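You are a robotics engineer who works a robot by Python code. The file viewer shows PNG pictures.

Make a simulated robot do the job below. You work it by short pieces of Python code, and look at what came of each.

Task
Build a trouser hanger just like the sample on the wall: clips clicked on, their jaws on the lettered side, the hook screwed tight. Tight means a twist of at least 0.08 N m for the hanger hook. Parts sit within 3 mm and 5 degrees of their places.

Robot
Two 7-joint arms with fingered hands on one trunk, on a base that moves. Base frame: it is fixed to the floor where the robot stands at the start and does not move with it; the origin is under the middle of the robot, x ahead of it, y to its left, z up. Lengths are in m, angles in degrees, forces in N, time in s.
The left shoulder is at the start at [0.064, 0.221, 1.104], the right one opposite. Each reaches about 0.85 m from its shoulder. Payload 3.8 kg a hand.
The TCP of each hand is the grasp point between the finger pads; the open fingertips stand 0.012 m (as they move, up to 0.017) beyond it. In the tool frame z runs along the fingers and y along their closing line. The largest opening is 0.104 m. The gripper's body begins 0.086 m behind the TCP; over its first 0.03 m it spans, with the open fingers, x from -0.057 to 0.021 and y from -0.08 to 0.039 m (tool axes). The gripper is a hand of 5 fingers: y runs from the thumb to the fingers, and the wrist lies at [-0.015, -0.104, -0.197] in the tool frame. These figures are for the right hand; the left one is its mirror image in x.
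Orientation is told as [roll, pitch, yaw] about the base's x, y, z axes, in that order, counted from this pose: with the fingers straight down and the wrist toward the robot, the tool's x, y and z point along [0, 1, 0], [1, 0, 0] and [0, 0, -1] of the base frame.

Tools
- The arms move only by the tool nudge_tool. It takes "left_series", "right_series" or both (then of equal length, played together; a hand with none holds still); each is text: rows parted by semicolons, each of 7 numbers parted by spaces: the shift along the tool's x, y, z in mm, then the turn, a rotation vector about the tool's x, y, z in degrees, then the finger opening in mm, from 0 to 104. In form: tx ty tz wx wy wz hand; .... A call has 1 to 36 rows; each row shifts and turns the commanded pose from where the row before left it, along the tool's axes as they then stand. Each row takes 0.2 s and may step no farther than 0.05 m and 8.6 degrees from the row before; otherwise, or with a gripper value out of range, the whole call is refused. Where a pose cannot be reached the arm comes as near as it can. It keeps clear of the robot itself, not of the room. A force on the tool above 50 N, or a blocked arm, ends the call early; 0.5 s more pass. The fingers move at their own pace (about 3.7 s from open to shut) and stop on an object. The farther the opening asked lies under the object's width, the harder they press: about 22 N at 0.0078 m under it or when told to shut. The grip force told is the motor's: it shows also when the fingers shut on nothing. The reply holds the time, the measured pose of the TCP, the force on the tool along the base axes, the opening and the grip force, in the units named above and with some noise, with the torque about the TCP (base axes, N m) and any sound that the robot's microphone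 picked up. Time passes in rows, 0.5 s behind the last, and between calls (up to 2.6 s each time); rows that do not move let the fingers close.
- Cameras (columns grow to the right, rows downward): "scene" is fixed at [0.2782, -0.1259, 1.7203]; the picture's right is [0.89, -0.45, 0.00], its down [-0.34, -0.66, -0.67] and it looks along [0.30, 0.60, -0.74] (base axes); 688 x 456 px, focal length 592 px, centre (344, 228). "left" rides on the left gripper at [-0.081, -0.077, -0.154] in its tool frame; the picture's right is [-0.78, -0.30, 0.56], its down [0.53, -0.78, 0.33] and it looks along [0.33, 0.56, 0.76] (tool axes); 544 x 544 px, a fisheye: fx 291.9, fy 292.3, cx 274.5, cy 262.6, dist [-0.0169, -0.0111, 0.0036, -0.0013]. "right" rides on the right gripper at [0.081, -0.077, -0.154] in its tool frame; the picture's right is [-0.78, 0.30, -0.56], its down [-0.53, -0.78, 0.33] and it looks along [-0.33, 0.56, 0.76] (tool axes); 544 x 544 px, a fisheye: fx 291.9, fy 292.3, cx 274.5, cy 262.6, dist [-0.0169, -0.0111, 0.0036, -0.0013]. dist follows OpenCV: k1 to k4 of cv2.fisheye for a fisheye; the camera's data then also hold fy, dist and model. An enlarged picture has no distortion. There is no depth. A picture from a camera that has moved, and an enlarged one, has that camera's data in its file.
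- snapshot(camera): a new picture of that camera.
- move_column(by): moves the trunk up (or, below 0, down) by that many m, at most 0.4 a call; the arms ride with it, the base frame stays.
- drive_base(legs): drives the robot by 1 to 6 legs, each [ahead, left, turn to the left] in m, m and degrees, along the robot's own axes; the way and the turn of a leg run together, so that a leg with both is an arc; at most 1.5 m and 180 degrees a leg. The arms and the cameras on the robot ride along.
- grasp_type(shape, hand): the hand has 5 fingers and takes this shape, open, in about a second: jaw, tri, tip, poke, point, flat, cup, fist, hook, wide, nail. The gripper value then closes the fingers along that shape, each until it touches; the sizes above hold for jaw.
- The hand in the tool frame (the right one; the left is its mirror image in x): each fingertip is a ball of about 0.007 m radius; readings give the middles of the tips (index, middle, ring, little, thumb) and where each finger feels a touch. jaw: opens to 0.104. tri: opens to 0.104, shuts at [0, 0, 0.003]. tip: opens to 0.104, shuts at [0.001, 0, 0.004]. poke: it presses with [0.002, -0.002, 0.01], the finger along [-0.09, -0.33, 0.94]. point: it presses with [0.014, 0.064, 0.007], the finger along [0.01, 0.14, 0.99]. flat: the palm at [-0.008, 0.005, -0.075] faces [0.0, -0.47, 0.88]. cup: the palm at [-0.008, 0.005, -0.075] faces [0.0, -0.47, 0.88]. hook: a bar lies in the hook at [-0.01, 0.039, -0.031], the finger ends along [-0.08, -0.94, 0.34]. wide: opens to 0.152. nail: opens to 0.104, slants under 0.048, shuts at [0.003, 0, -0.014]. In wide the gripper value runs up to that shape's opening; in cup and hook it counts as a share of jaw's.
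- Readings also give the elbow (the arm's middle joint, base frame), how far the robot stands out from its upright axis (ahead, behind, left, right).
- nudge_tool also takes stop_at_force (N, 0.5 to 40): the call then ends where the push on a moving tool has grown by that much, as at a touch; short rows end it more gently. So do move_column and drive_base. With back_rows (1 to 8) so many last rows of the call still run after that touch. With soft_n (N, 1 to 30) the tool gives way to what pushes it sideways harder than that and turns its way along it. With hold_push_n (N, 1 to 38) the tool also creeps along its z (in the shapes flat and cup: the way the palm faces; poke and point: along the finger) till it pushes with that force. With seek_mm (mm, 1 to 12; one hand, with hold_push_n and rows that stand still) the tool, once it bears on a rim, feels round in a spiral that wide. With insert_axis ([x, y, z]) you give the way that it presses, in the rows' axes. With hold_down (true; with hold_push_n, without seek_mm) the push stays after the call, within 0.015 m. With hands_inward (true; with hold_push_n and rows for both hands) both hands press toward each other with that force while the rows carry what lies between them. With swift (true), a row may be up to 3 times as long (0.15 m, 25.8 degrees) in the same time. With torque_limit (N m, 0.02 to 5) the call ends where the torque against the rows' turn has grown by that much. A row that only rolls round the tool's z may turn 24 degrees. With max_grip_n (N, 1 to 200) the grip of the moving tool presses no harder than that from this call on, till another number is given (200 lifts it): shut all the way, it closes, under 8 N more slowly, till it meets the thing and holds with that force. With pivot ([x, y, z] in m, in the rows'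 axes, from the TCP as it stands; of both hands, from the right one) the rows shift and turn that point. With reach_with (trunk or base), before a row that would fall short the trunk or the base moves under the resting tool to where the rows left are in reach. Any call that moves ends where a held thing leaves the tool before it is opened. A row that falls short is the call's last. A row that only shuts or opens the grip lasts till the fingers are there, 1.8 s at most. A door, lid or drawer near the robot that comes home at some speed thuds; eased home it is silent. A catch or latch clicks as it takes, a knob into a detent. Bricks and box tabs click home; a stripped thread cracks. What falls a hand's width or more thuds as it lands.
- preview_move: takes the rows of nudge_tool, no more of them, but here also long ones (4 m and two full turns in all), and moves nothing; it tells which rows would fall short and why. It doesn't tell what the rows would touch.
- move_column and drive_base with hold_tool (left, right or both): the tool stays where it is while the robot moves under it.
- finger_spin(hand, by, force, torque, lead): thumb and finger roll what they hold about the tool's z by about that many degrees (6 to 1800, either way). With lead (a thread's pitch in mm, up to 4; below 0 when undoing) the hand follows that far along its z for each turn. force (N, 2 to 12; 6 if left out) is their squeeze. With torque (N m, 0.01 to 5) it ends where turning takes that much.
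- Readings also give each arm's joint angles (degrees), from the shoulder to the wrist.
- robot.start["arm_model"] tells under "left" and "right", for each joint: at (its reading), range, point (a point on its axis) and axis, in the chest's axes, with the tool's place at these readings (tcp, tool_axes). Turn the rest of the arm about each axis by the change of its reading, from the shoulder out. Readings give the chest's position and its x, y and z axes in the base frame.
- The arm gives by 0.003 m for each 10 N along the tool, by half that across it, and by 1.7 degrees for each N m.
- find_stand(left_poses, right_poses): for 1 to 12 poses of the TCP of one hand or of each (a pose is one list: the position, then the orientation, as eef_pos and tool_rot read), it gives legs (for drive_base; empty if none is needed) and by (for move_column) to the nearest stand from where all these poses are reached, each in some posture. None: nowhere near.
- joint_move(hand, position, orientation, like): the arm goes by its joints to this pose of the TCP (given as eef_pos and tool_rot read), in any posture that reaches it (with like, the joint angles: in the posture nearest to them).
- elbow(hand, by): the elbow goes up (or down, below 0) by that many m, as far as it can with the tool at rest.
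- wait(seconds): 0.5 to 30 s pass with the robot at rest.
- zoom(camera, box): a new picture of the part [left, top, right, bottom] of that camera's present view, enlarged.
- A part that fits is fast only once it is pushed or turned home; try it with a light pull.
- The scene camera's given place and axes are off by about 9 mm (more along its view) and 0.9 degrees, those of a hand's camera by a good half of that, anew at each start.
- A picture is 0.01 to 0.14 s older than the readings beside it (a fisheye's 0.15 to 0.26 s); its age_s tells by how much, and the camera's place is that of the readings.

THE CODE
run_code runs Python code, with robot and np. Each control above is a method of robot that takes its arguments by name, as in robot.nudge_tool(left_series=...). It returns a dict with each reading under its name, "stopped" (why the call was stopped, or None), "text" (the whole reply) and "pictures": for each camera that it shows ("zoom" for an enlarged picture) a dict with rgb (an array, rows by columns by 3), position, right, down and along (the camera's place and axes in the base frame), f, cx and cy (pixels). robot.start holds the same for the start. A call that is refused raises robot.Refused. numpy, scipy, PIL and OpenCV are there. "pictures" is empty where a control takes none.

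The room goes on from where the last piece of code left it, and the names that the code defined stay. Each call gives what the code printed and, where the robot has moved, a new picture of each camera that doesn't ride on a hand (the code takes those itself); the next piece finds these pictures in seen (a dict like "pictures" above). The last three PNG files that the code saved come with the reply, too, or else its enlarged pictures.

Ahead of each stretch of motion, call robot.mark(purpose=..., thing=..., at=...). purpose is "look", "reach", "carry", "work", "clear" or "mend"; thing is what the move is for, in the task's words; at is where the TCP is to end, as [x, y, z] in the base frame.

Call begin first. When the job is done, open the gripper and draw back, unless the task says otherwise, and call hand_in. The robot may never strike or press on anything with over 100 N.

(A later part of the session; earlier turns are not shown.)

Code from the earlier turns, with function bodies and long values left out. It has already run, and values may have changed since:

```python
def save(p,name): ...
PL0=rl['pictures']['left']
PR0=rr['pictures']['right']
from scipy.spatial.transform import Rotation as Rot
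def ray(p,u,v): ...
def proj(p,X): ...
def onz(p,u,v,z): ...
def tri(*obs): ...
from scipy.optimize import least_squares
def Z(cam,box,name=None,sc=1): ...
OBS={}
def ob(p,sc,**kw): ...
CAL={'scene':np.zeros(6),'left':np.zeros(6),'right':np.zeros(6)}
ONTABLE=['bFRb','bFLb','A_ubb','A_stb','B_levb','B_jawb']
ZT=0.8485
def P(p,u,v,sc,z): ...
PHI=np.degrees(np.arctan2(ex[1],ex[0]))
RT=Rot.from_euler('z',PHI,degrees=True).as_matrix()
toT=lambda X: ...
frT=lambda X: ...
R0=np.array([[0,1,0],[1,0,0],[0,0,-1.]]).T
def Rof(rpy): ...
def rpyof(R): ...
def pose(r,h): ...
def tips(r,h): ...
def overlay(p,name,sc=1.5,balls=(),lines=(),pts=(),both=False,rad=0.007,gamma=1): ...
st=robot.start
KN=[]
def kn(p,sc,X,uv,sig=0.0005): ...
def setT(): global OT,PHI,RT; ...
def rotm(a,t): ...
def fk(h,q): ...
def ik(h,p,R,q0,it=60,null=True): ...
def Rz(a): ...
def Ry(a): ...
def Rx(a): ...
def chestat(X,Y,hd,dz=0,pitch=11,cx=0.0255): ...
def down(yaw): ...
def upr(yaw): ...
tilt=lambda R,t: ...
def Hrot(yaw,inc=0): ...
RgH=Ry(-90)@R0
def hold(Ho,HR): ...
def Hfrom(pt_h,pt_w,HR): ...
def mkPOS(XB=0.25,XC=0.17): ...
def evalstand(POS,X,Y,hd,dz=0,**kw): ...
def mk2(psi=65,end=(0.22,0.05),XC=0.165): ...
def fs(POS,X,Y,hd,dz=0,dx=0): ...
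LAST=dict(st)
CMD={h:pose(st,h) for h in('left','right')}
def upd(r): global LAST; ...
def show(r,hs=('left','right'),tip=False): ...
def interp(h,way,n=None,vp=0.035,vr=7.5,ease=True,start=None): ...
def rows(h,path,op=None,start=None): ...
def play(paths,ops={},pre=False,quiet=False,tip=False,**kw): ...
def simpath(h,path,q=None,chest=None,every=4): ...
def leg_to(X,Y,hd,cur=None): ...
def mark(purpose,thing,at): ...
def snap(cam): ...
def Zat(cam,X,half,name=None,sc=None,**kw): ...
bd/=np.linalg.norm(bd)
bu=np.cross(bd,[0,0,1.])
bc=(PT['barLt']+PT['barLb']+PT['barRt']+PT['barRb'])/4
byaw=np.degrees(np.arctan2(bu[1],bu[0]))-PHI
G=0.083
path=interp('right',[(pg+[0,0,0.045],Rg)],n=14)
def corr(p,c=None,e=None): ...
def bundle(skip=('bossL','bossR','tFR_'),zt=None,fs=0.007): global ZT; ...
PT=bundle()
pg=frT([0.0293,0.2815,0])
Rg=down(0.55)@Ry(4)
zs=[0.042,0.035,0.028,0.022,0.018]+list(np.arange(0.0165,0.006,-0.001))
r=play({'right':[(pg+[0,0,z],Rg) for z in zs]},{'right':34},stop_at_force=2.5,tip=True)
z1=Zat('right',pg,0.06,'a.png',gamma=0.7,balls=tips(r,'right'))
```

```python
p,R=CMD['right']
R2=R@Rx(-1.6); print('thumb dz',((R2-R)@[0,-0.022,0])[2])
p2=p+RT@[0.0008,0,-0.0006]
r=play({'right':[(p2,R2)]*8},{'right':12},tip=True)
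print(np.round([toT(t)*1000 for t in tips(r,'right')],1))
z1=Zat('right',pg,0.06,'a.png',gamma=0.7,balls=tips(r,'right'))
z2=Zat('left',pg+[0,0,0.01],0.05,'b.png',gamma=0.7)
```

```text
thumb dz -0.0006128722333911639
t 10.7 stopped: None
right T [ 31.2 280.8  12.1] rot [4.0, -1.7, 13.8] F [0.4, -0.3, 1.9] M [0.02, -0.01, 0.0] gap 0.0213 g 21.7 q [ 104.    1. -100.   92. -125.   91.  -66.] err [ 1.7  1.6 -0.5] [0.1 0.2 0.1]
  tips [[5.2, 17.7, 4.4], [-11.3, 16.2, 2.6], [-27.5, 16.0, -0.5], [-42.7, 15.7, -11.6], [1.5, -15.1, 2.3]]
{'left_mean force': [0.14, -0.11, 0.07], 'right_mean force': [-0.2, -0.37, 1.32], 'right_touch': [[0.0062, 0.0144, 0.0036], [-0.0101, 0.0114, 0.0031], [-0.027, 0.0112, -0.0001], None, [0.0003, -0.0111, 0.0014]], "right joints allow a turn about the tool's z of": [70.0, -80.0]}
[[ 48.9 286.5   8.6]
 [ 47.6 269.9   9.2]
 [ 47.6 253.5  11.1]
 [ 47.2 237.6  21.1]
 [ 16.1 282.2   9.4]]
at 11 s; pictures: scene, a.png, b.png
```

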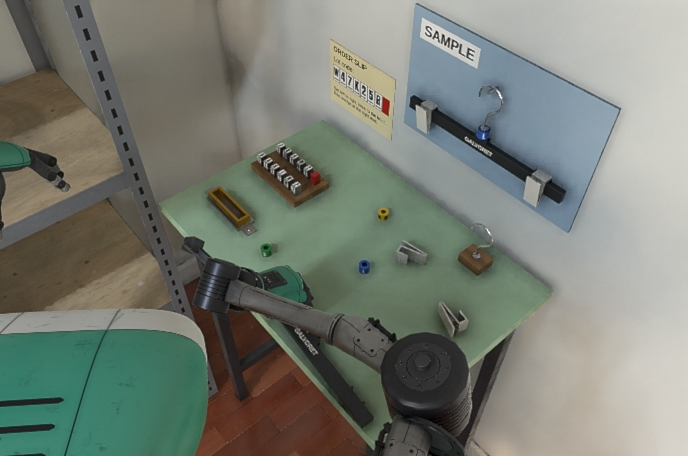

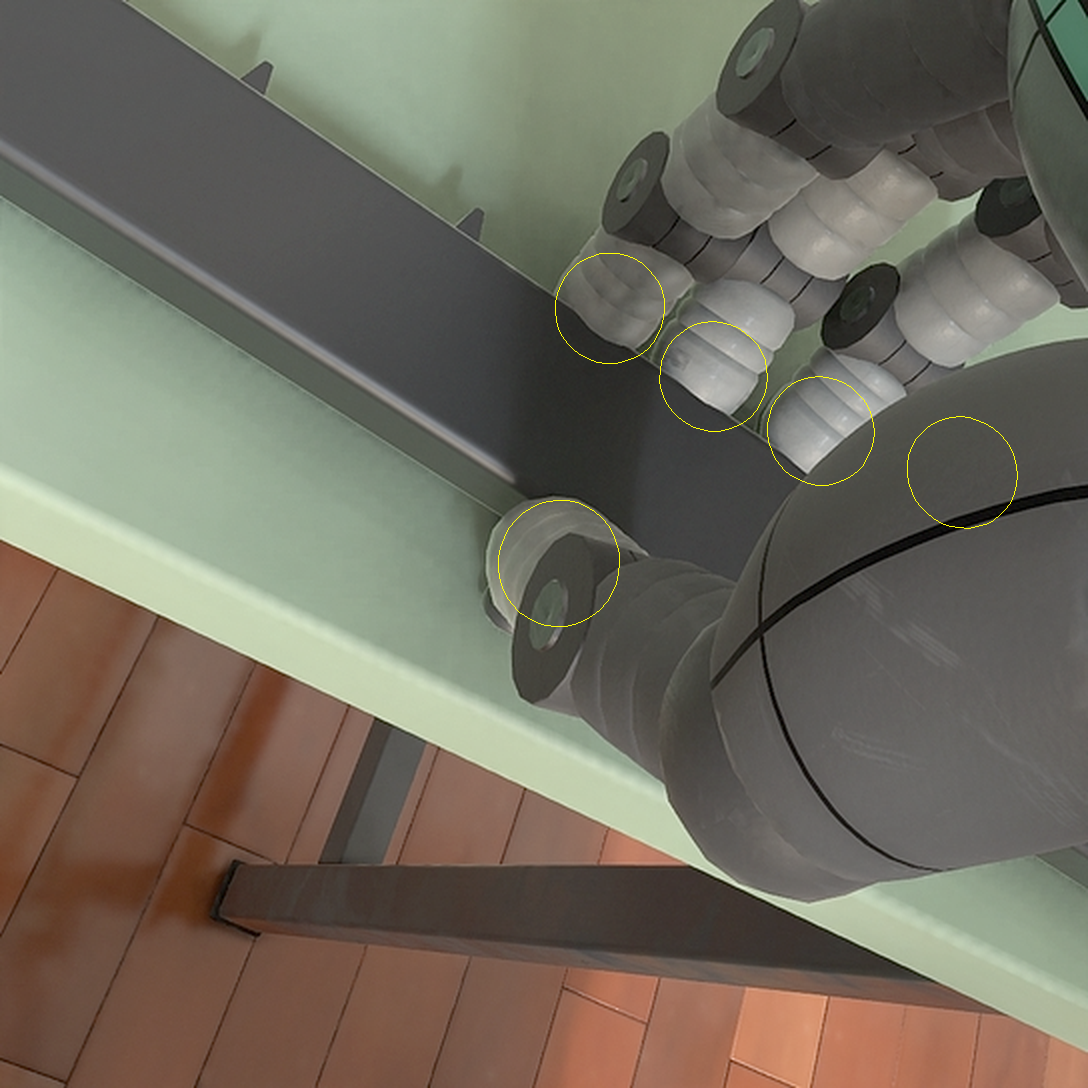

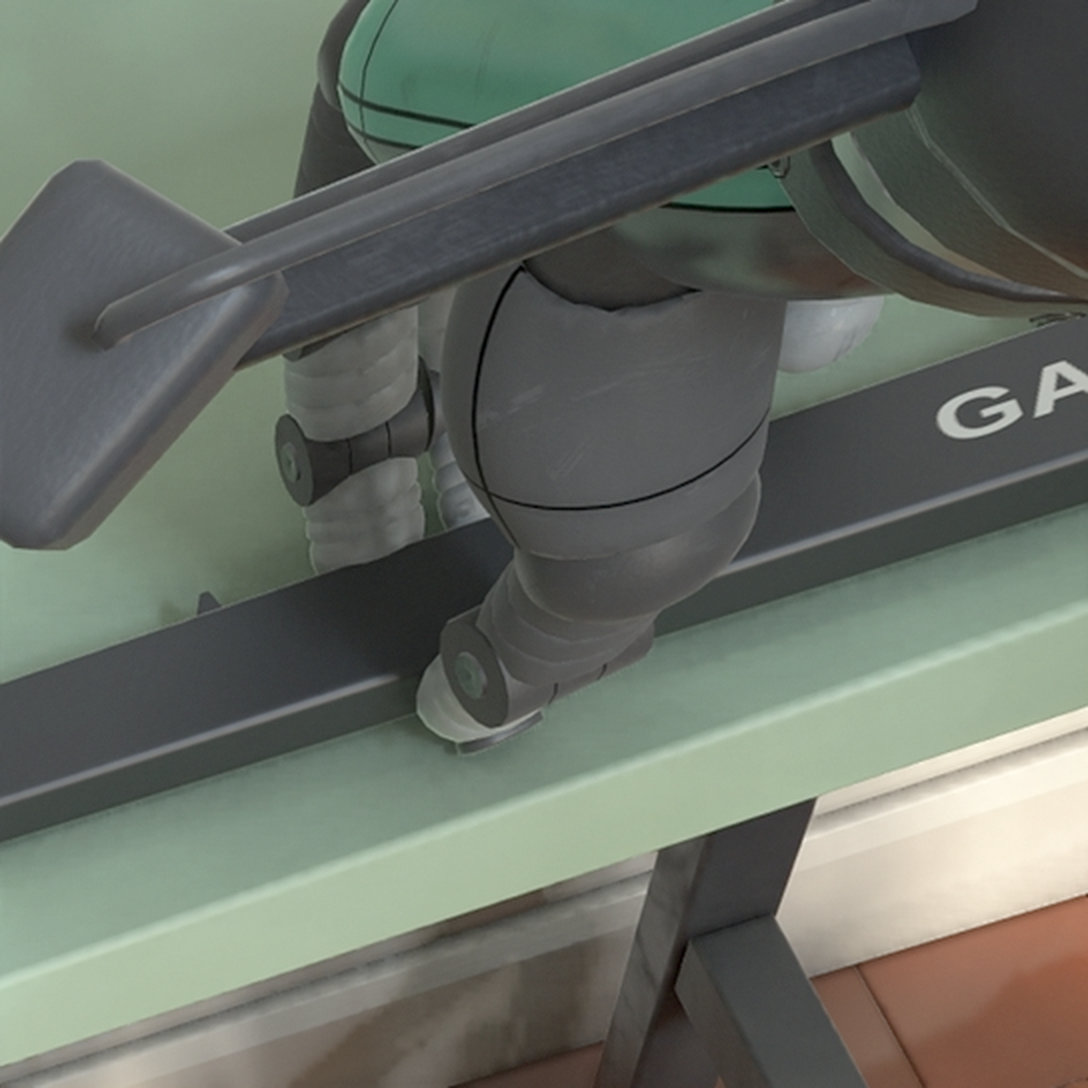

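```python
CMD['right']=pose(LAST,'right'); p,R=CMD['right']
mark('carry','hanger bar',p+RT@[0.025,-0.015,0.05])
path=[(p+RT@np.array(d)/1000,R) for d in [(0,0,3),(1,0,8),(5,-1,16),(12,-4,27),(20,-9,40),(25,-15,50),(25,-15,50),(25,-15,50)]]
r=play({'right':path},tip=True)
def box(Ho,HR,lo,hi):
    c=[[x,y,z] for x in(lo[0],hi[0]) for y in(lo[1],hi[1]) for z in(lo[2],hi[2])]; c=[Ho+HR@np.array(v)/1000 for v in c]
    return [[c[i]+(c[j]-c[i])*t for t in np.linspace(0,1,8)] for i in range(8) for j in range(i+1,8) if bin(i^j).count('1')==1]
p,R=pose(r,'right')
z1=Zat('right',p+RT@[0,0.03,0],0.07,'a.png',gamma=0.7)
z2=Zat('left',p+RT@[0,-0.04,0],0.15,'b.png',gamma=0.7)
z3=Zat('scene',p+RT@[0,-0.16,0],0.10,'c.png',gamma=0.7)
```

```text
t 12.7 stopped: None
right T [ 54.7 264.6  60.1] rot [4.0, -1.7, 13.8] F [-0.1, -0.4, -0.5] M [0.03, 0.01, 0.0] gap 0.0205 g 22.4 q [ 108.    6.  -97.   94. -121.   92.  -71.] err [-1.1 -1.4 -2. ] [0. 0. 0.]
  tips [[5.2, 17.7, 4.4], [-11.3, 16.2, 2.6], [-27.5, 16.0, -0.5], [-42.7, 15.7, -11.6], [1.2, -16.6, 2.2]]
{'left_mean force': [0.25, 0.0, 0.17], 'right_mean force': [0.27, 0.38, -0.6], 'right_touch': [[0.0068, 0.0139, 0.0033], [-0.0097, 0.0122, 0.0027], [-0.0263, 0.0109, 0.0001], None, [0.0003, -0.0106, 0.0028]], "right joints allow a turn about the tool's z of": [80.0, -80.0]}
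at 13 s; pictures: scene, a.png, b.png, c.png
```

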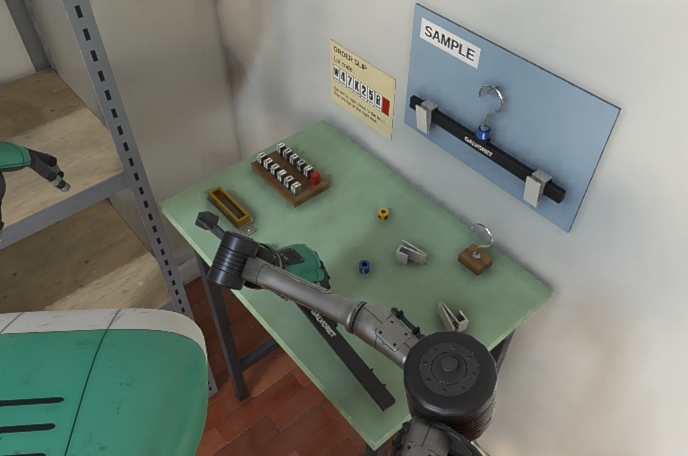

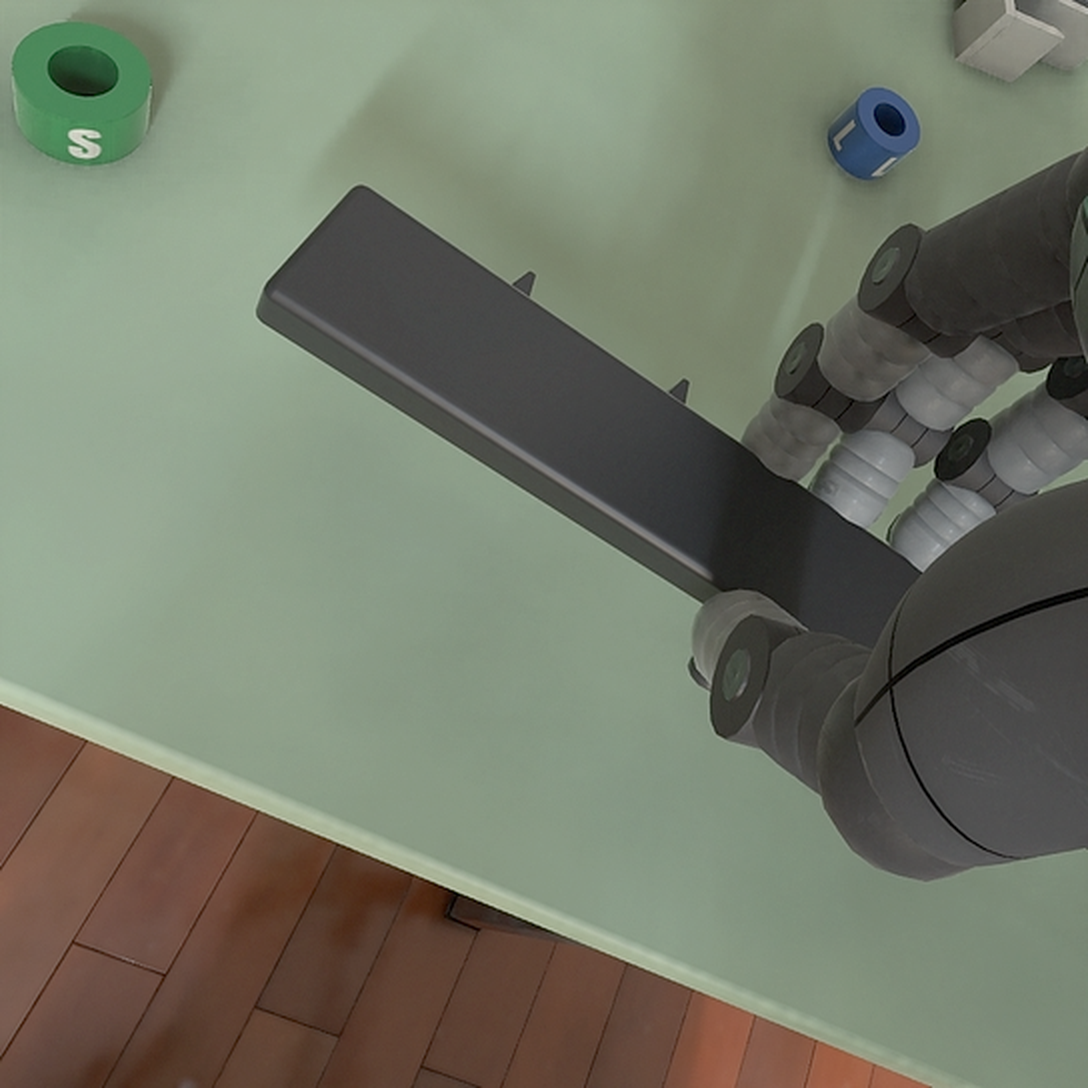

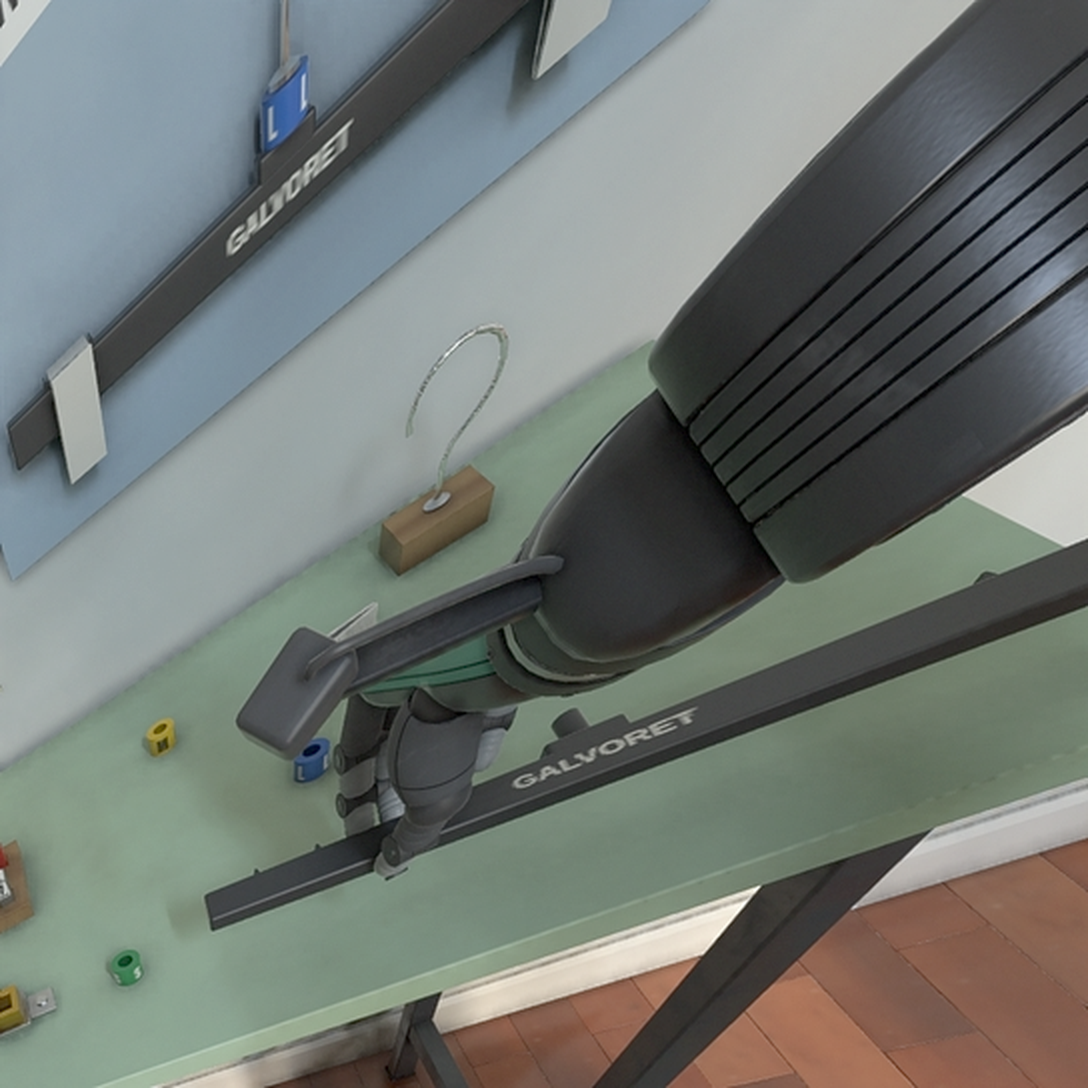

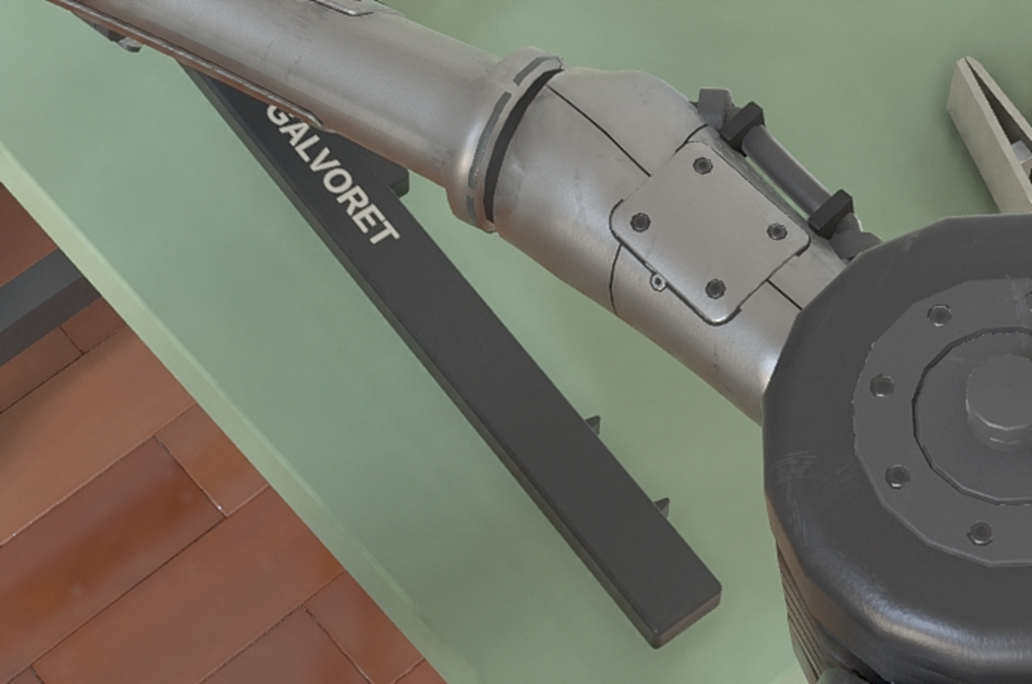

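```python
ob(z1,2,blue=(889.5,118.5),A_ubb=(955,56),A_stb=(1008,82),A_st=(1063,38))
PT=bundle(zt=0.851); setT()
bd=(PT['ribL1']+PT['ribL2']-PT['ribR1']-PT['ribR2']); bd[2]=0; bd/=np.linalg.norm(bd); bu=np.cross(bd,[0,0,1.])
bc=(PT['barLt']+PT['barLb']+PT['barRt']+PT['barRb'])/4; bc[2]=ZT+0.006
HR0=np.array([[0,0,-1.],bd,bu]).T
for k in ('ribL1','ribL2','ribR1','ribR2','barLt','barLb','barRt','barRb','Tfoot'): print(k,np.round(HR0.T@(PT[k]-bc)*1000,1))
def onplane(p,u,v,sc,o,n):
    a,d=ray(corr(p),u/sc,v/sc); return a+d*((o-a)@n)/(d@n)
BM=dict(ribL1=(-5,140.5,16),ribL2=(-5,109.5,16),ribR1=(-5,-140.5,16),ribR2=(-5,-109.5,16),Tfoot=(-6,-27.2,-4.2),barLt=(-5,169.5,11.5),barLb=(-5,169.5,-11.5),barRt=(-5,-169.5,11.5),barRb=(-5,-169.5,-11.5),
        barLbb=(5.3,169.3,-11.3),barRbb=(5.3,-169.3,-11.3))
def fitpose(M,obs,p0,R0_,prior=(0.01,0.2)):
    O=[(corr(p),np.array(M[k] if isinstance(k,str) else k)/1000,np.array(uv)/sc,k) for p,sc,d in obs for k,uv in d.items()]
    def res(x):
        R=Rot.from_rotvec(x[3:]).as_matrix()@R0_; r=[]
        for q,m,uv,k in O:
            X=p0+x[:3]+R@m; w=0.4 if str(k).startswith('bar') else 1
            r+=list(w*(proj(q,X)-uv)/q['f']*((X-q['position'])@q['along'])*1000/0.4)
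        return np.r_[r,x[:3]/prior[0],x[3:]/prior[1]]
    s=least_squares(res,np.zeros(6),x_scale=0.001); print('resid mm',np.round(s.fun[:-6]*0.4,1))
    return p0+s.x[:3],Rot.from_rotvec(s.x[3:]).as_matrix()@R0_
p,R=pose(LAST,'right')
Ho,HR=fitpose(BM,[(z1,2,dict(ribL1=(532,272),ribL2=(687,380),barLt=(358,183),barLb=(262,291),barLbb=(256,318))),(z2,2,dict(ribL1=(256,870),ribL2=(318,845),ribR2=(986,572))),
  (z3,1.5,dict(ribR2=(598,416),ribR1=(667,498),Tfoot=(374,244),barRt=(722,588),barRb=(655,637),barRbb=(654,649)))],bc+RT@[0.025,-0.015,0.05],HR0)
def rel(A,B): return A[1].T@(B[0]-A[0]),A[1].T@B[1]
def mul(A,B): return A[0]+A[1]@B[0],A[1]@B[1]
def inv(A): return -A[1].T@A[0],A[1].T
HinR=rel((p,R),(Ho,HR)); RinH=inv(HinR); print('tcp in H',RinH[0]*1000,np.degrees(Rot.from_matrix(RinH[1]@RgH.T).as_rotvec()), 'H axes in T',RT.T@HR)
```

```text
scene [-1.194  -4.1723  9.9101] [0.2636 0.4142 0.1589] 0.004194953728675654
left [ 4.1123 -2.8325 -9.8438] [-0.2117  0.3387  0.2756] -0.0008090809407970064
right [ 3.28   -8.9073  7.9959] [-0.3621  0.0717  0.1503] 0.0007507072674924185
table z 0.8509662076190079 cost 65.44752818900501 max 3.8273376592972093
left [ 0.2 -0.1  0.1] [-0.04 -0.03 -0.01]
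left [0.2 0.2 0.2] [ 0.07 -0.02 -0.02]
right [0.2 0.3 0. ] [ 0.03 -0.02  0.01]
right [-0.2  0.2 -0.2] [0.   0.03 0.03]
right [-0.4 -0.4 -0. ] [-0.08  0.03 -0.05]
right [0.2 0.  0.1] [ 0.04 -0.02  0.01]
13.059309350648023 [0.4895 0.1776 0.851 ]
ribL1 [ -3.4 140.8  15.4]
ribL2 [ -3.5 109.7  15.4]
ribR1 [  -4.6 -140.8   15.5]
ribR2 [  -4.9 -109.8   15.4]
barLt [ -2.4 170.3  11.4]
barLb [ -3.6 169.7 -12. ]
barRt [  -3.8 -170.    12. ]
barRb [  -4.2 -169.9  -11.3]
Tfoot [ -5.3 -27.   -4.1]
resid mm [-0.7  0.3 -1.6 -0.3  0.1  0.2  0.2 -0.3  0.1 -0.2  0.6 -0.6 -0.5 -0.5
 -0.2 -0.7  0.4  0.5  0.1  0.5  0.   0.3 -0.2  0.  -0.2 -0.3 -0.3  0.2]
tcp in H [-7.5596 81.141  -4.3674] [-5.8557 -2.9207  4.057 ] H axes in T [[-0.0248  0.0873  0.9959]
 [ 0.0013  0.9962 -0.0873]
 [-0.9997 -0.0008 -0.0248]]
at 13 s; pictures: none, as the robot has not moved
```

```python
def campose(p): return np.array(p['position']),np.array([p['right'],p['down'],p['along']]).T
def orth(R): return Rot.from_matrix(R).as_matrix()
MOUNT={'left':rel(pose(st,'left'),campose(PL0)),'right':rel(pose(st,'right'),campose(PR0))}
def handof(p): a=mul(campose(p),inv(MOUNT[p['cam']])); return a[0],orth(a[1])
def now(h): return handof(snap(h))
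print(toT(handof(z1)[0])*1000,toT(pose(LAST,'right')[0])*1000,toT(now('right')[0])*1000,toT(CMD['right'][0])*1000)
for k in ('ribL1','ribL2','ribR1','ribR2'): BM[k]=(-4.6,np.sign(BM[k][1])*(140.8 if k[-1]=='1' else 109.8),15.5)
Ho,HR=fitpose(BM,[(z1,2,dict(ribL1=(532,272),ribL2=(687,380),barLt=(358,183),barLb=(262,291),barLbb=(256,318))),(z2,2,dict(ribL1=(256,870),ribL2=(318,845),ribR2=(986,572))),
  (z3,1.5,dict(ribR2=(598,416),ribR1=(667,498),Tfoot=(374,244),barRt=(722,588),barRb=(655,637),barRbb=(654,649)))],Ho,HR)
def barlines(Ho,HR):
    L=box(Ho,HR,(-6,-170,-12),(6,170,12))+box(Ho,HR,(-6,-14,12),(6,14,20))
    for y in (-140.8,-109.8,109.8,140.8): L.append([Ho+HR@np.array([x,y,15.5])/1000 for x in(-4.6,4.6)])
    L.append([Ho+HR@np.array([4.9*np.cos(t),4.9*np.sin(t),37])/1000 for t in np.linspace(0,6.29,20)])
    return L
print(inv(rel(handof(z1),(Ho,HR)))[0]*1000, RT.T@HR)
overlay(z1,'a.png',2,lines=barlines(Ho,HR),balls=tips(LAST,'right'),gamma=0.7); overlay(z3,'c.png',1.5,lines=barlines(Ho,HR),gamma=0.7)
z2=Zat('left',Ho+HR@[0,0.11,0],0.05,'b.png',gamma=0.7,lines=barlines(Ho,HR),balls=tips(LAST,'right'))
```

```text
[ 57.2048 263.7477  60.0835] [ 54.9894 264.4077  58.9338] [ 57.2048 263.7477  60.0835] [ 56.4241 265.5438  60.9338]
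resid mm [-1.1  0.2 -1.8 -0.2  0.1 -0.   0.1 -0.2  0.1 -0.3  0.2 -0.7 -0.7 -0.5
  0.1 -0.6  0.4  0.7  0.2  0.8  0.1  0.2  0.  -0.1  0.  -0.3 -0.   0.1]
[-8.1594 80.6701 -1.8138] [[ 0.0103  0.084   0.9964]
 [ 0.0035  0.9965 -0.0841]
 [-0.9999  0.0043  0.0099]]
at 13 s; pictures: a.png, c.png, b.png
```

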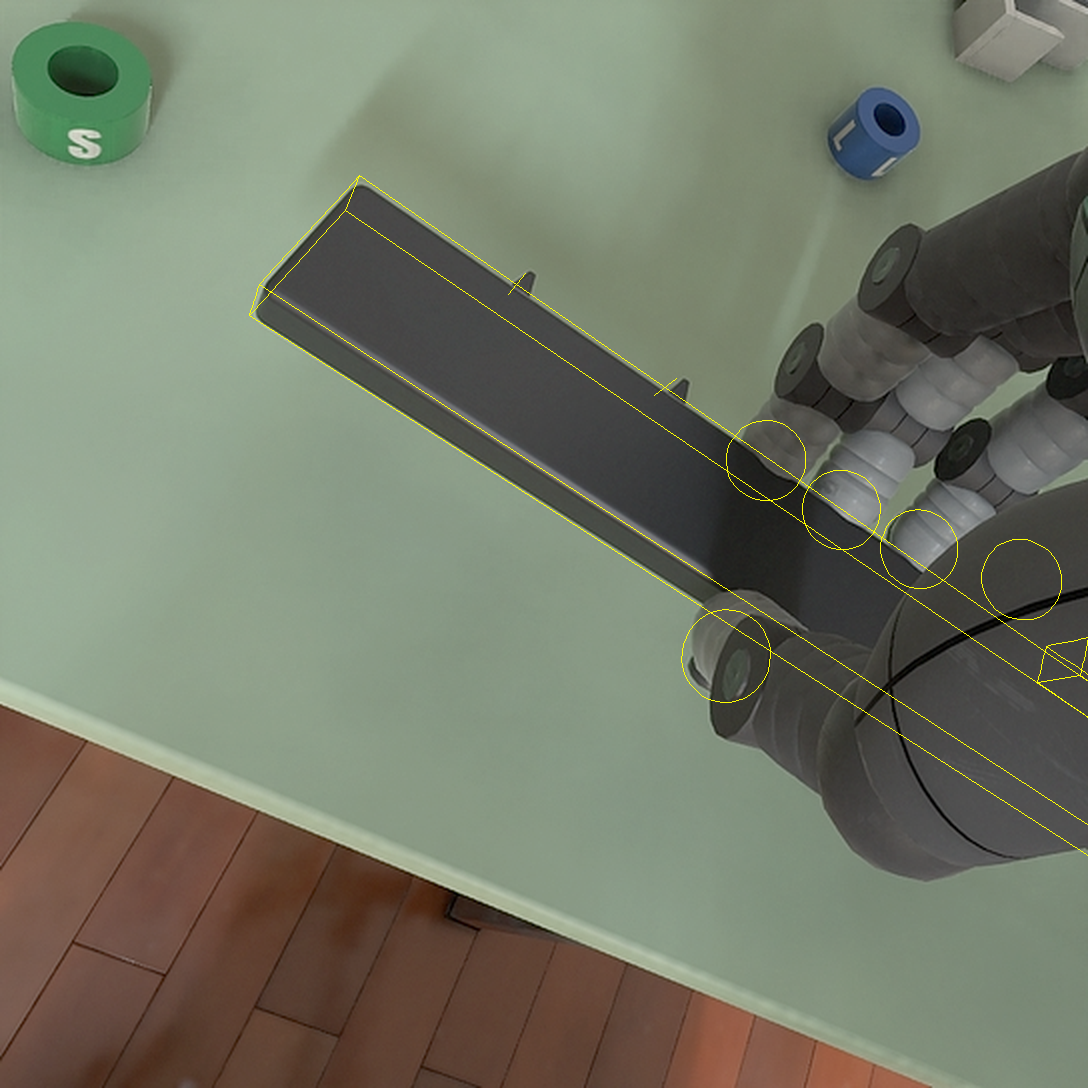

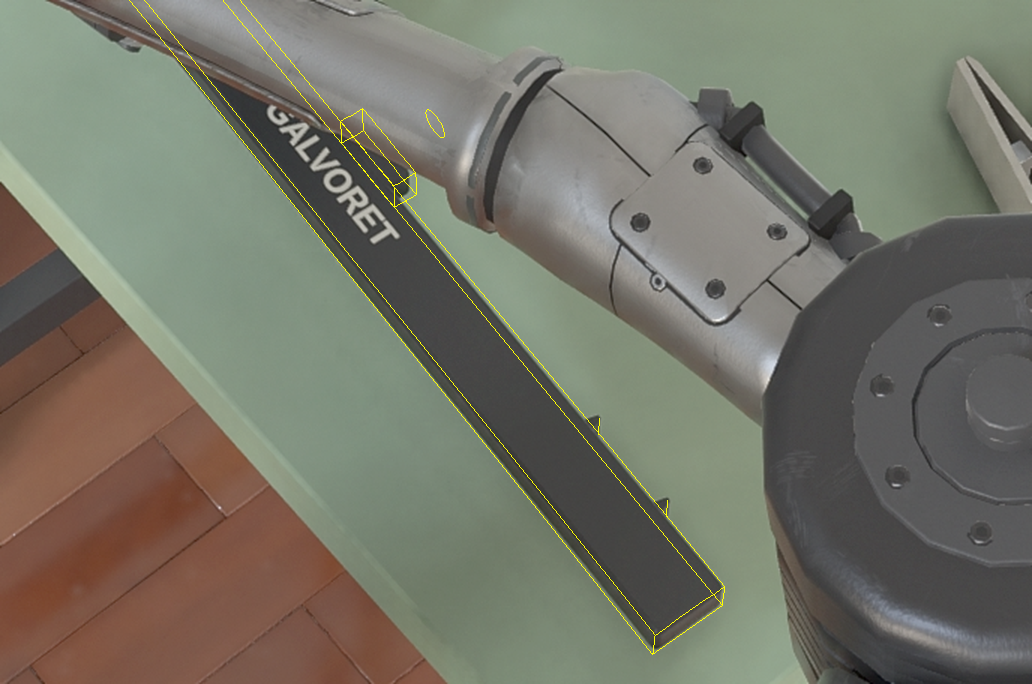

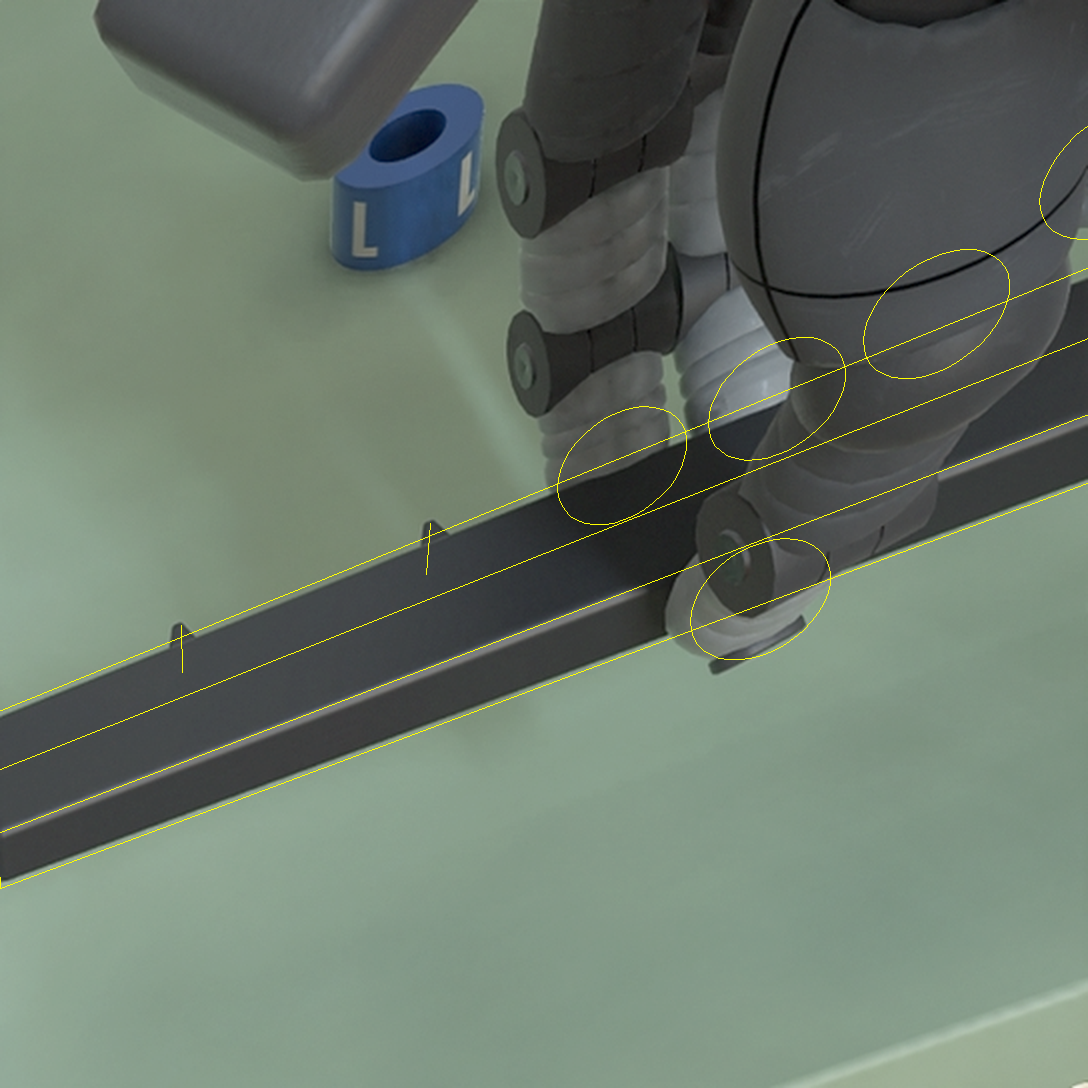

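```python
HinR=rel(handof(z1),(Ho,HR)); RinH=inv(HinR); RinH=(np.array([-0.0062,0.0818,-0.001]),RinH[1]); HinR=inv(RinH)
def Rpose(Ho,HR): return mul((Ho,HR),RinH)
mark('carry','hanger bar',frT([0.23,0.07,0.14]))
r=upd(robot.move_column(by=0.08,hold_tool='left')); show(r); print(r['chest position'],r['chest axes'],r['trunk travel left (down, up)'])
leg=leg_to(-0.255,-0.13,12); print(leg)
r=upd(robot.drive_base(legs=[leg]))
for h in CMD: CMD[h]=pose(r,h)
show(r); print(r['robot x, y, heading'],toT(r['chest position']),r['chest axes'])
overlay(snap('left'),'a.png',2,pts=list(PT.values()))
```

```text
t 14.7 stopped: None
left T [-224.2  515.4  240.9] rot [-0.1, 0.1, 32.9] F [0.1, 0.0, 0.5] M [-0.01, 0.0, -0.01] gap 0.1036 g 0.0 q [  -0.   51.   51.  131.   69. -108.    9.] err [-0.2 -1.  -0.6] [-0.1 -0.1  0. ]
right T [ 55.9 264.7 139.9] rot [4.0, -1.6, 13.8] F [-0.1, -0.2, 0.2] M [0.04, 0.0, -0.02] gap 0.0205 g 22.8 q [ 107.    4. -103.   88. -116.   84.  -72.] err [-0.3 -0.9 79. ] [-0.   0.1  0. ]
{'right_touch': [[0.0056, 0.014, 0.0025], [-0.0105, 0.0124, 0.0029], [-0.0274, 0.0112, -0.0005], None, [0.0002, -0.0105, 0.0027]]}
[0.0998, 0.0865, 1.195] [[0.8357, 0.5407, -0.096], [-0.5432, 0.8396, -0.0001], [0.0806, 0.0523, 0.9954]] [-0.266, 0.19]
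[0.103, -0.168, -7.7]
t 16.9 stopped: None
left T [-12.  357.5 242.4] rot [-0.1, 0.1, 25.0] F [0.2, -0.4, -0.8] M [0.02, -0.01, 0.01] gap 0.1036 g 0.1 q [  -0.   51.   51.  131.   69. -108.    9.] err [0. 0. 0.] [0. 0. 0.]
right T [230.   70.8 139.2] rot [4.0, -1.8, 5.9] F [-0.8, -0.3, 0.2] M [0.01, 0.02, 0.0] gap 0.0205 g 22.1 q [ 107.    4. -103.   88. -116.   84.  -72.] err [0. 0. 0.] [0. 0. 0.]
{'right_touch': [[0.0059, 0.0144, 0.0033], [-0.0094, 0.0121, 0.0026], [-0.0268, 0.0114, 0.0007], None, [-0.0001, -0.0108, 0.0015]]}
[0.2713, -0.0045, 25.2] [-0.2584 -0.1302  0.3438] [[0.9018, 0.4215, -0.0954], [-0.4235, 0.9059, -0.0008], [0.0861, 0.0411, 0.9954]]
at 17 s; pictures: scene, a.png
```

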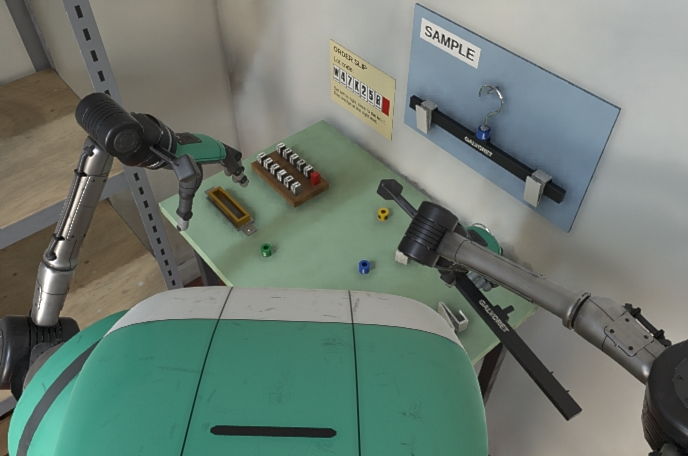

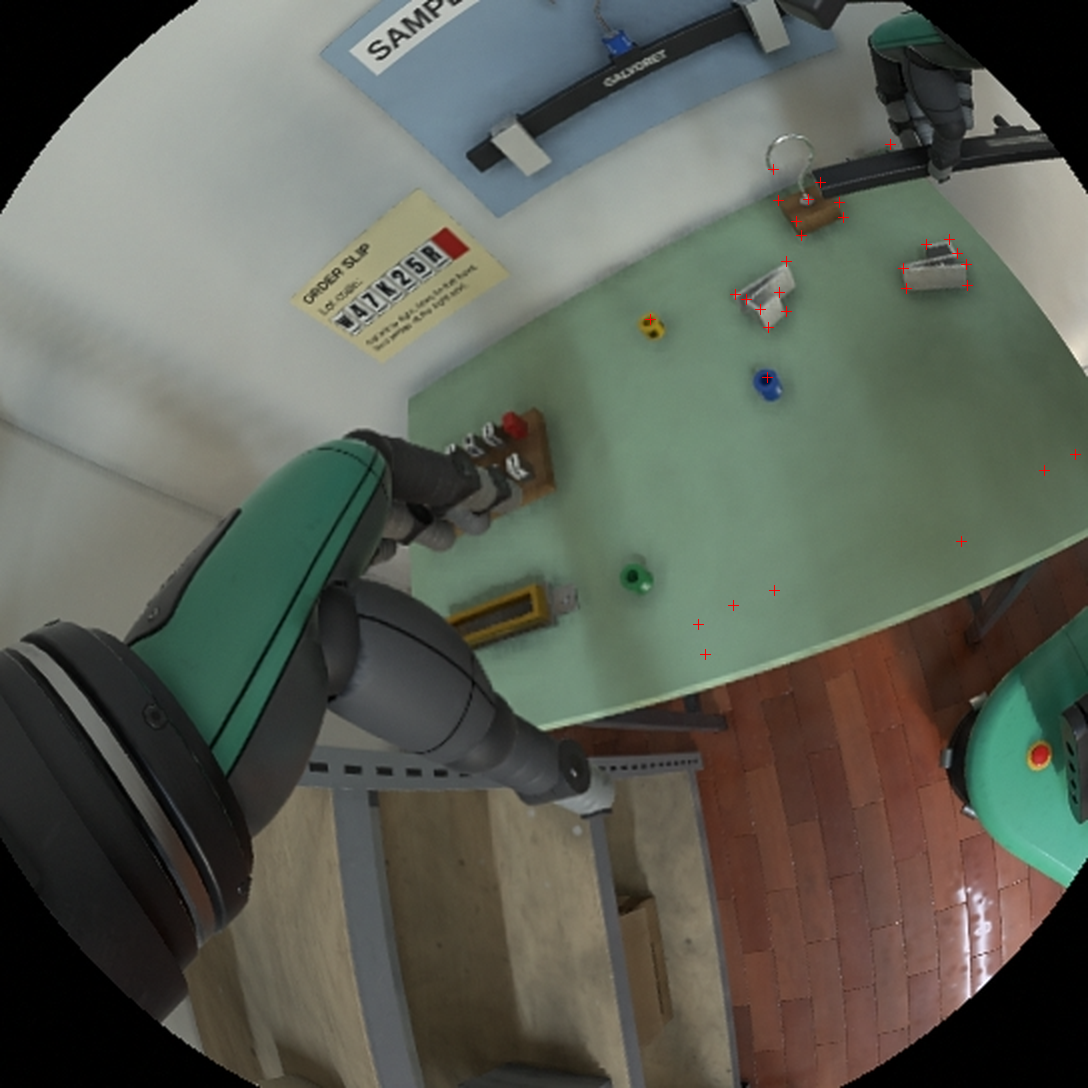

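```python
CM=dict(lev=(-23,12.9,5.9),levb=(-23,-12.9,5.9),jaw=(-12.4,12.9,-50.4),jawb=(-12.4,-12.9,-50.4),ub=(9.2,12.9,3.8),ubb=(9.2,-12.9,3.8),uf=(-9.2,12.9,3.8),ufb=(-9.2,-12.9,3.8),st=(8.8,12.9,-20.1),stb=(8.8,-12.9,-20.1))
def cliplines(Co,CR):
    prof=[[(-9.2,3.8),(9.2,3.8),(9.1,-20.1),(8.3,-20.1),(6.65,-17.3),(6.65,0),(-6.65,0),(-6.65,-46.3),(-8.4,-50.3),(-9.1,-50.3),(-9.2,3.8)],[(-23,5.9),(-20.7,6.2),(-10,-50.1),(-12.4,-50.4),(-23,5.9)]]
    L=[[Co+CR@np.array([x,y,z])/1000 for x,z in pr] for pr in prof for y in(-12.9,12.9)]
    L+=[[Co+CR@np.array([x,y,z])/1000 for y in(-12.9,12.9)] for x,z in [(-9.2,3.8),(9.2,3.8),(9.1,-20.1),(-23,5.9),(-12.4,-50.4)]]
    return L
def kabsch(pre):
    ks=[k for k in CM if pre+k in PT]; A=np.array([CM[k] for k in ks])/1000; B=np.array([PT[pre+k] for k in ks])
    R=Rot.align_vectors(B-B.mean(0),A-A.mean(0))[0].as_matrix(); o=B.mean(0)-R@A.mean(0); print(pre,np.round(abs(A@R.T+o-B).max()*1000,2))
    yaw=np.degrees(np.arctan2(R[1,0],R[0,0]))-PHI; o[2]=ZT+0.0129
    return (o,Hrot(yaw,90)),yaw
CA,yawCA=kabsch('A_'); CB,yawCB=kabsch('B_'); print(toT(CA[0]),yawCA,toT(CB[0]),yawCB)
LinB=(np.array([-0.0058,0.003,-0.0035]),R0@Ry(-35))
gB=mul(CB,LinB); up=lambda A,z:(A[0]+[0,0,z],A[1])
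HB=Hrot(72,44); HoB=Hfrom([0,-0.17,-0.012],frT([0.24,0.04,0]),HB)
HW=Hrot(70,25); RW=Rpose(Hfrom(RinH[0],frT([0.17,-0.25,0.15]),HW),HW)
pr=interp('right',[RW],n=24)
midR=(frT([0.20,-0.12,0.17]),pr[9][1]); pr=interp('right',[midR,RW],n=22)
pl=interp('left',[up(gB,0.045)],n=26)
midL=(frT([0.12,0.24,0.17]),pl[13][1]); pl=interp('left',[midL,up(gB,0.045)],n=28)
play({'left':pl,'right':pr},{'left':48},pre=True)
qr=simpath('right',pr); ql=simpath('left',pl)
def bodypts(h,A,barrel=None):
    s=1 if h=='right' else -1; B=[([-0.015,-0.104,-0.197],0.05),([-0.015,-0.137,-0.241],0.065),([0.081,-0.085,-0.165],0.03),([-0.015,-0.06,-0.13],0.045),([-0.017,-0.01,-0.085],0.042),([-0.015,0.02,-0.04],0.035),([0,-0.04,-0.05],0.02),([0,0,0],0.02)]
    o=[(A[0]+A[1]@(np.array(c)*[s,1,1]),r) for c,r in B]
    if barrel: Hh=mul(A,barrel); o+=[(Hh[0]+Hh[1]@[0,y,0],0.014) for y in np.linspace(-0.16,0.16,9)]
    return o
def clear(pl,pr):
    n=max(len(pl),len(pr)); pl=list(pl)+[pl[-1]]*(n-len(pl)); pr=list(pr)+[pr[-1]]*(n-len(pr)); o=[];o2=[];o3=[]
    for a,b in zip(pl,pr):
        A=bodypts('left',a); B=bodypts('right',b,HinR)
        o.append(min(np.linalg.norm(x-y)-r1-r2 for x,r1 in A for y,r2 in B))
        def td(x): t=toT(x); return min(np.linalg.norm([max(0,-t[0]),max(0,-t[1]),max(0,t[2])]),0.44-t[0])
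        o2.append(min(td(x)-r for x,r in A[:5])); o3.append(min(td(x)-r for x,r in B))
    print('hands',np.round(np.array(o)*1000).astype(int)); print('L-table',np.round(np.array(o2)*1000).astype(int)); print('R-table',np.round(np.array(o3)*1000).astype(int))
clear(pl,pr)
mB=lambda H,dz: mul(mul(H,(np.array([0,-0.1253,0.012+dz]),np.eye(3))),LinB)
pl2=interp('left',[mB((HoB,HB),0.06)],start=up(gB,0.045)); simpath('left',pl2,q=ql)
pr2=interp('right',[Rpose(HoB,HB)],start=RW); simpath('right',pr2,q=qr)
play({'left':[midL,up(gB,0.045),gB,up(gB,0.045),mB((HoB,HB),0.06),mB((HoB,HB),0.06),mB((HoB,HB),0)],'right':[midR,RW,RW,RW,RW,Rpose(HoB,HB)]},pre=True)
```

```text
A_ 0.51
B_ 0.35
[0.2759 0.2347 0.0129] -159.79895103696944 [0.2451 0.0527 0.0129] -11.6177446119851
28 rows: right hand would fall short: row 8, 9, 10, 11, 12, 13, 14, 15, 16, 17, 18, 19, 20 (row 8: joint 5 at its end (1 is at the shoulder); short by 0.005 m and 1.0 degrees; another posture of the arm reaches the last pose; with reach_with the robot looks for a place from which the rows are in reach)
left fingertips at the last pose, as now bent (base frame): [[0.769, 0.287, 0.905], [0.77, 0.298, 0.918], [0.771, 0.305, 0.934], [0.768, 0.297, 0.957], [0.652, 0.287, 0.91]]
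right fingertips at the last pose, as now bent (base frame): [[0.714, -0.025, 1.02], [0.728, -0.027, 1.014], [0.744, -0.029, 1.007], [0.757, -0.043, 1.001], [0.707, -0.025, 0.987]]
0 [ 110.    4. -107.   89. -114.   81.  -70.] e 0.000 m 27
4 [ 114.   29. -112.  123. -137.   76.  -58.] e 0.000 m 21
7 [  98.   58. -106.  142. -164.   69.  -63.] e 0.022 m 0
8 [  85.   67.  -98.  144. -164.   63.  -66.] e 0.075 m 0
9 [  69.   75.  -86.  144. -164.   56.  -64.] e 0.132 m 0
10 [  55.   82.  -77.  144. -164.   50.  -56.] e 0.206 m 0
11 [  45.   88.  -76.  144. -164.   52.  -39.] e 0.323 m 0
12 [  38.   97.  -85.  144. -164.   70.  -19.] e 0.525 m 0
13 [  -0.  106.  -86.  144. -164.  115.   -7.] e 0.826 m 0
14 [ -66.  119.  -57.  144. -164.  115.   46.] e 0.861 m 0
15 [ -36.   56.  -81.  144. -164.  115.   -4.] e 0.987 m 0
16 [  55.  -11. -147.  144. -164.  115.   13.] e 0.746 m 0
17 [ 128.  -23. -147.  144. -164.  115.   85.] e 0.382 m 0
18 [ 123.  -23. -147.  144. -164.  115.   91.] e 0.430 m 0
19 [ 118.  -23. -147.  144. -164.  115.   91.] e 0.454 m 0
20 [ 116.  -23. -147.  142. -164.  115.   90.] e 0.466 m 0
21 [ 115.  -23. -147.  142. -164.  115.   90.] e 0.470 m 0
0 [-19.  59.  61. 131.  77. -97.  13.] e 0.000 m 13
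4 [-25.  66.  56. 136.  70. -88.  18.] e 0.000 m 8
8 [-16.  83.  33. 140.  56. -80.  32.] e 0.000 m 4
12 [-25. 121.  26. 138.  50. -66.  60.] e 0.000 m 6
16 [-46. 138.  41. 130.  44. -75.  68.] e 0.000 m 9
19 [-59. 147.  50. 123.  41. -83.  68.] e 0.005 m 0
20 [-66. 147.  55. 120.  38. -86.  65.] e 0.019 m 0
21 [-66. 147.  56. 117.  37. -88.  64.] e 0.056 m 0
22 [-66. 147.  56. 115.  36. -90.  64.] e 0.095 m 0
23 [-66. 147.  57. 113.  36. -92.  64.] e 0.133 m 0
24 [-66. 147.  57. 111.  35. -93.  65.] e 0.162 m 0
25 [-66. 147.  57. 110.  35. -94.  65.] e 0.182 m 0
26 [-66. 147.  57. 110.  35. -95.  65.] e 0.195 m 0
27 [-66. 147.  57. 110.  35. -95.  65.] e 0.199 m 0
hands [168 174 187 193 192 197 206 216 228 236 221 208 198 190 183 177 172 167
 162 154 144 133 111  89  72  59  52  50]
L-table [286 283 280 275 268 262 255 247 240 231 223 214 206 197 188 179 170 161
 151 141 130 120 111 101  92  86  83  82]
R-table [120 121 124 132 140 151 163 174 178 165 153 140 128 115 103  91  80  69
  59  53  49  48  48  48  48  48  48  48]
0 [-66. 147.  57. 109.  36. -95.  66.] e 0.201 m 0
1 [-66. 147.  58. 108.  38. -97.  70.] e 0.207 m 0
2 [-66. 147.  59. 106.  42. -99.  75.] e 0.215 m 0
3 [ -66.  147.   60.  104.   46. -100.   80.] e 0.221 m 0
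4 [ -66.  147.   61.  101.   50. -101.   86.] e 0.226 m 0
5 [ -66.  147.   62.   99.   54. -102.   91.] e 0.230 m 0
6 [ -66.  147.   63.   97.   58. -102.   96.] e 0.232 m 0
7 [ -66.  147.   64.   95.   61. -103.  101.] e 0.234 m 0
8 [ -66.  147.   64.   93.   65. -103.  106.] e 0.234 m 0
9 [ -66.  147.   65.   91.   69. -102.  111.] e 0.232 m 0
10 [ -66.  147.   66.   89.   72. -102.  115.] e 0.230 m 0
11 [ -66.  147.   66.   87.   76. -101.  120.] e 0.227 m 0
12 [ -66.  147.   67.   86.   79. -101.  125.] e 0.223 m 0
13 [ -66.  147.   67.   85.   81. -100.  128.] e 0.220 m 0
14 [ -66.  147.   67.   84.   82. -100.  129.] e 0.218 m 0
0 [ 115.  -23. -147.  141. -164.  115.   89.] e 0.459 m 0
1 [ 116.  -23. -147.  140. -164.  115.   85.] e 0.428 m 0
2 [ 117.  -23. -147.  137. -164.  115.   81.] e 0.386 m 0
3 [ 118.  -23. -147.  135. -164.  115.   76.] e 0.345 m 0
4 [ 119.  -23. -147.  132. -164.  115.   71.] e 0.306 m 0
5 [ 119.  -23. -147.  130. -164.  115.   67.] e 0.269 m 0
6 [ 120.  -23. -147.  128. -164.  115.   63.] e 0.235 m 0
7 [ 120.  -23. -147.  125. -164.  115.   59.] e 0.204 m 0
8 [ 120.  -23. -147.  123. -164.  115.   55.] e 0.178 m 0
9 [ 120.  -23. -147.  120. -164.  115.   51.] e 0.160 m 0
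10 [ 119.  -23. -147.  117. -164.  115.   47.] e 0.151 m 0
11 [ 119.  -23. -147.  115. -164.  115.   45.] e 0.152 m 0
12 [ 119.  -23. -147.  115. -164.  115.   44.] e 0.154 m 0
7 rows: left hand would fall short: row 5, 6, 7 (row 5: the arm would meet the other arm; short by 0.044 m and 89.0 degrees; the last pose is in reach with the trunk moved by 0.05 m; with reach_with the robot looks for a place from which the rows are in reach)
right hand would fall short: row 1, 2, 3, 4, 5, 6, 7 (row 1: joint 5 at its end (1 is at the shoulder); short by 0.036 m and 8.0 degrees; another posture of the arm reaches the last pose; with reach_with the robot looks for a place from which the rows are in reach)
left fingertips at the last pose, as now bent (base frame): [[0.705, 0.324, 0.894], [0.688, 0.326, 0.896], [0.672, 0.328, 0.903], [0.66, 0.326, 0.924], [0.689, 0.208, 0.896]]
right fingertips at the last pose, as now bent (base frame): [[0.549, 0.281, 1.053], [0.561, 0.28, 1.042], [0.573, 0.279, 1.031], [0.584, 0.266, 1.02], [0.532, 0.282, 1.023]]
at 17 s; pictures: scene
```

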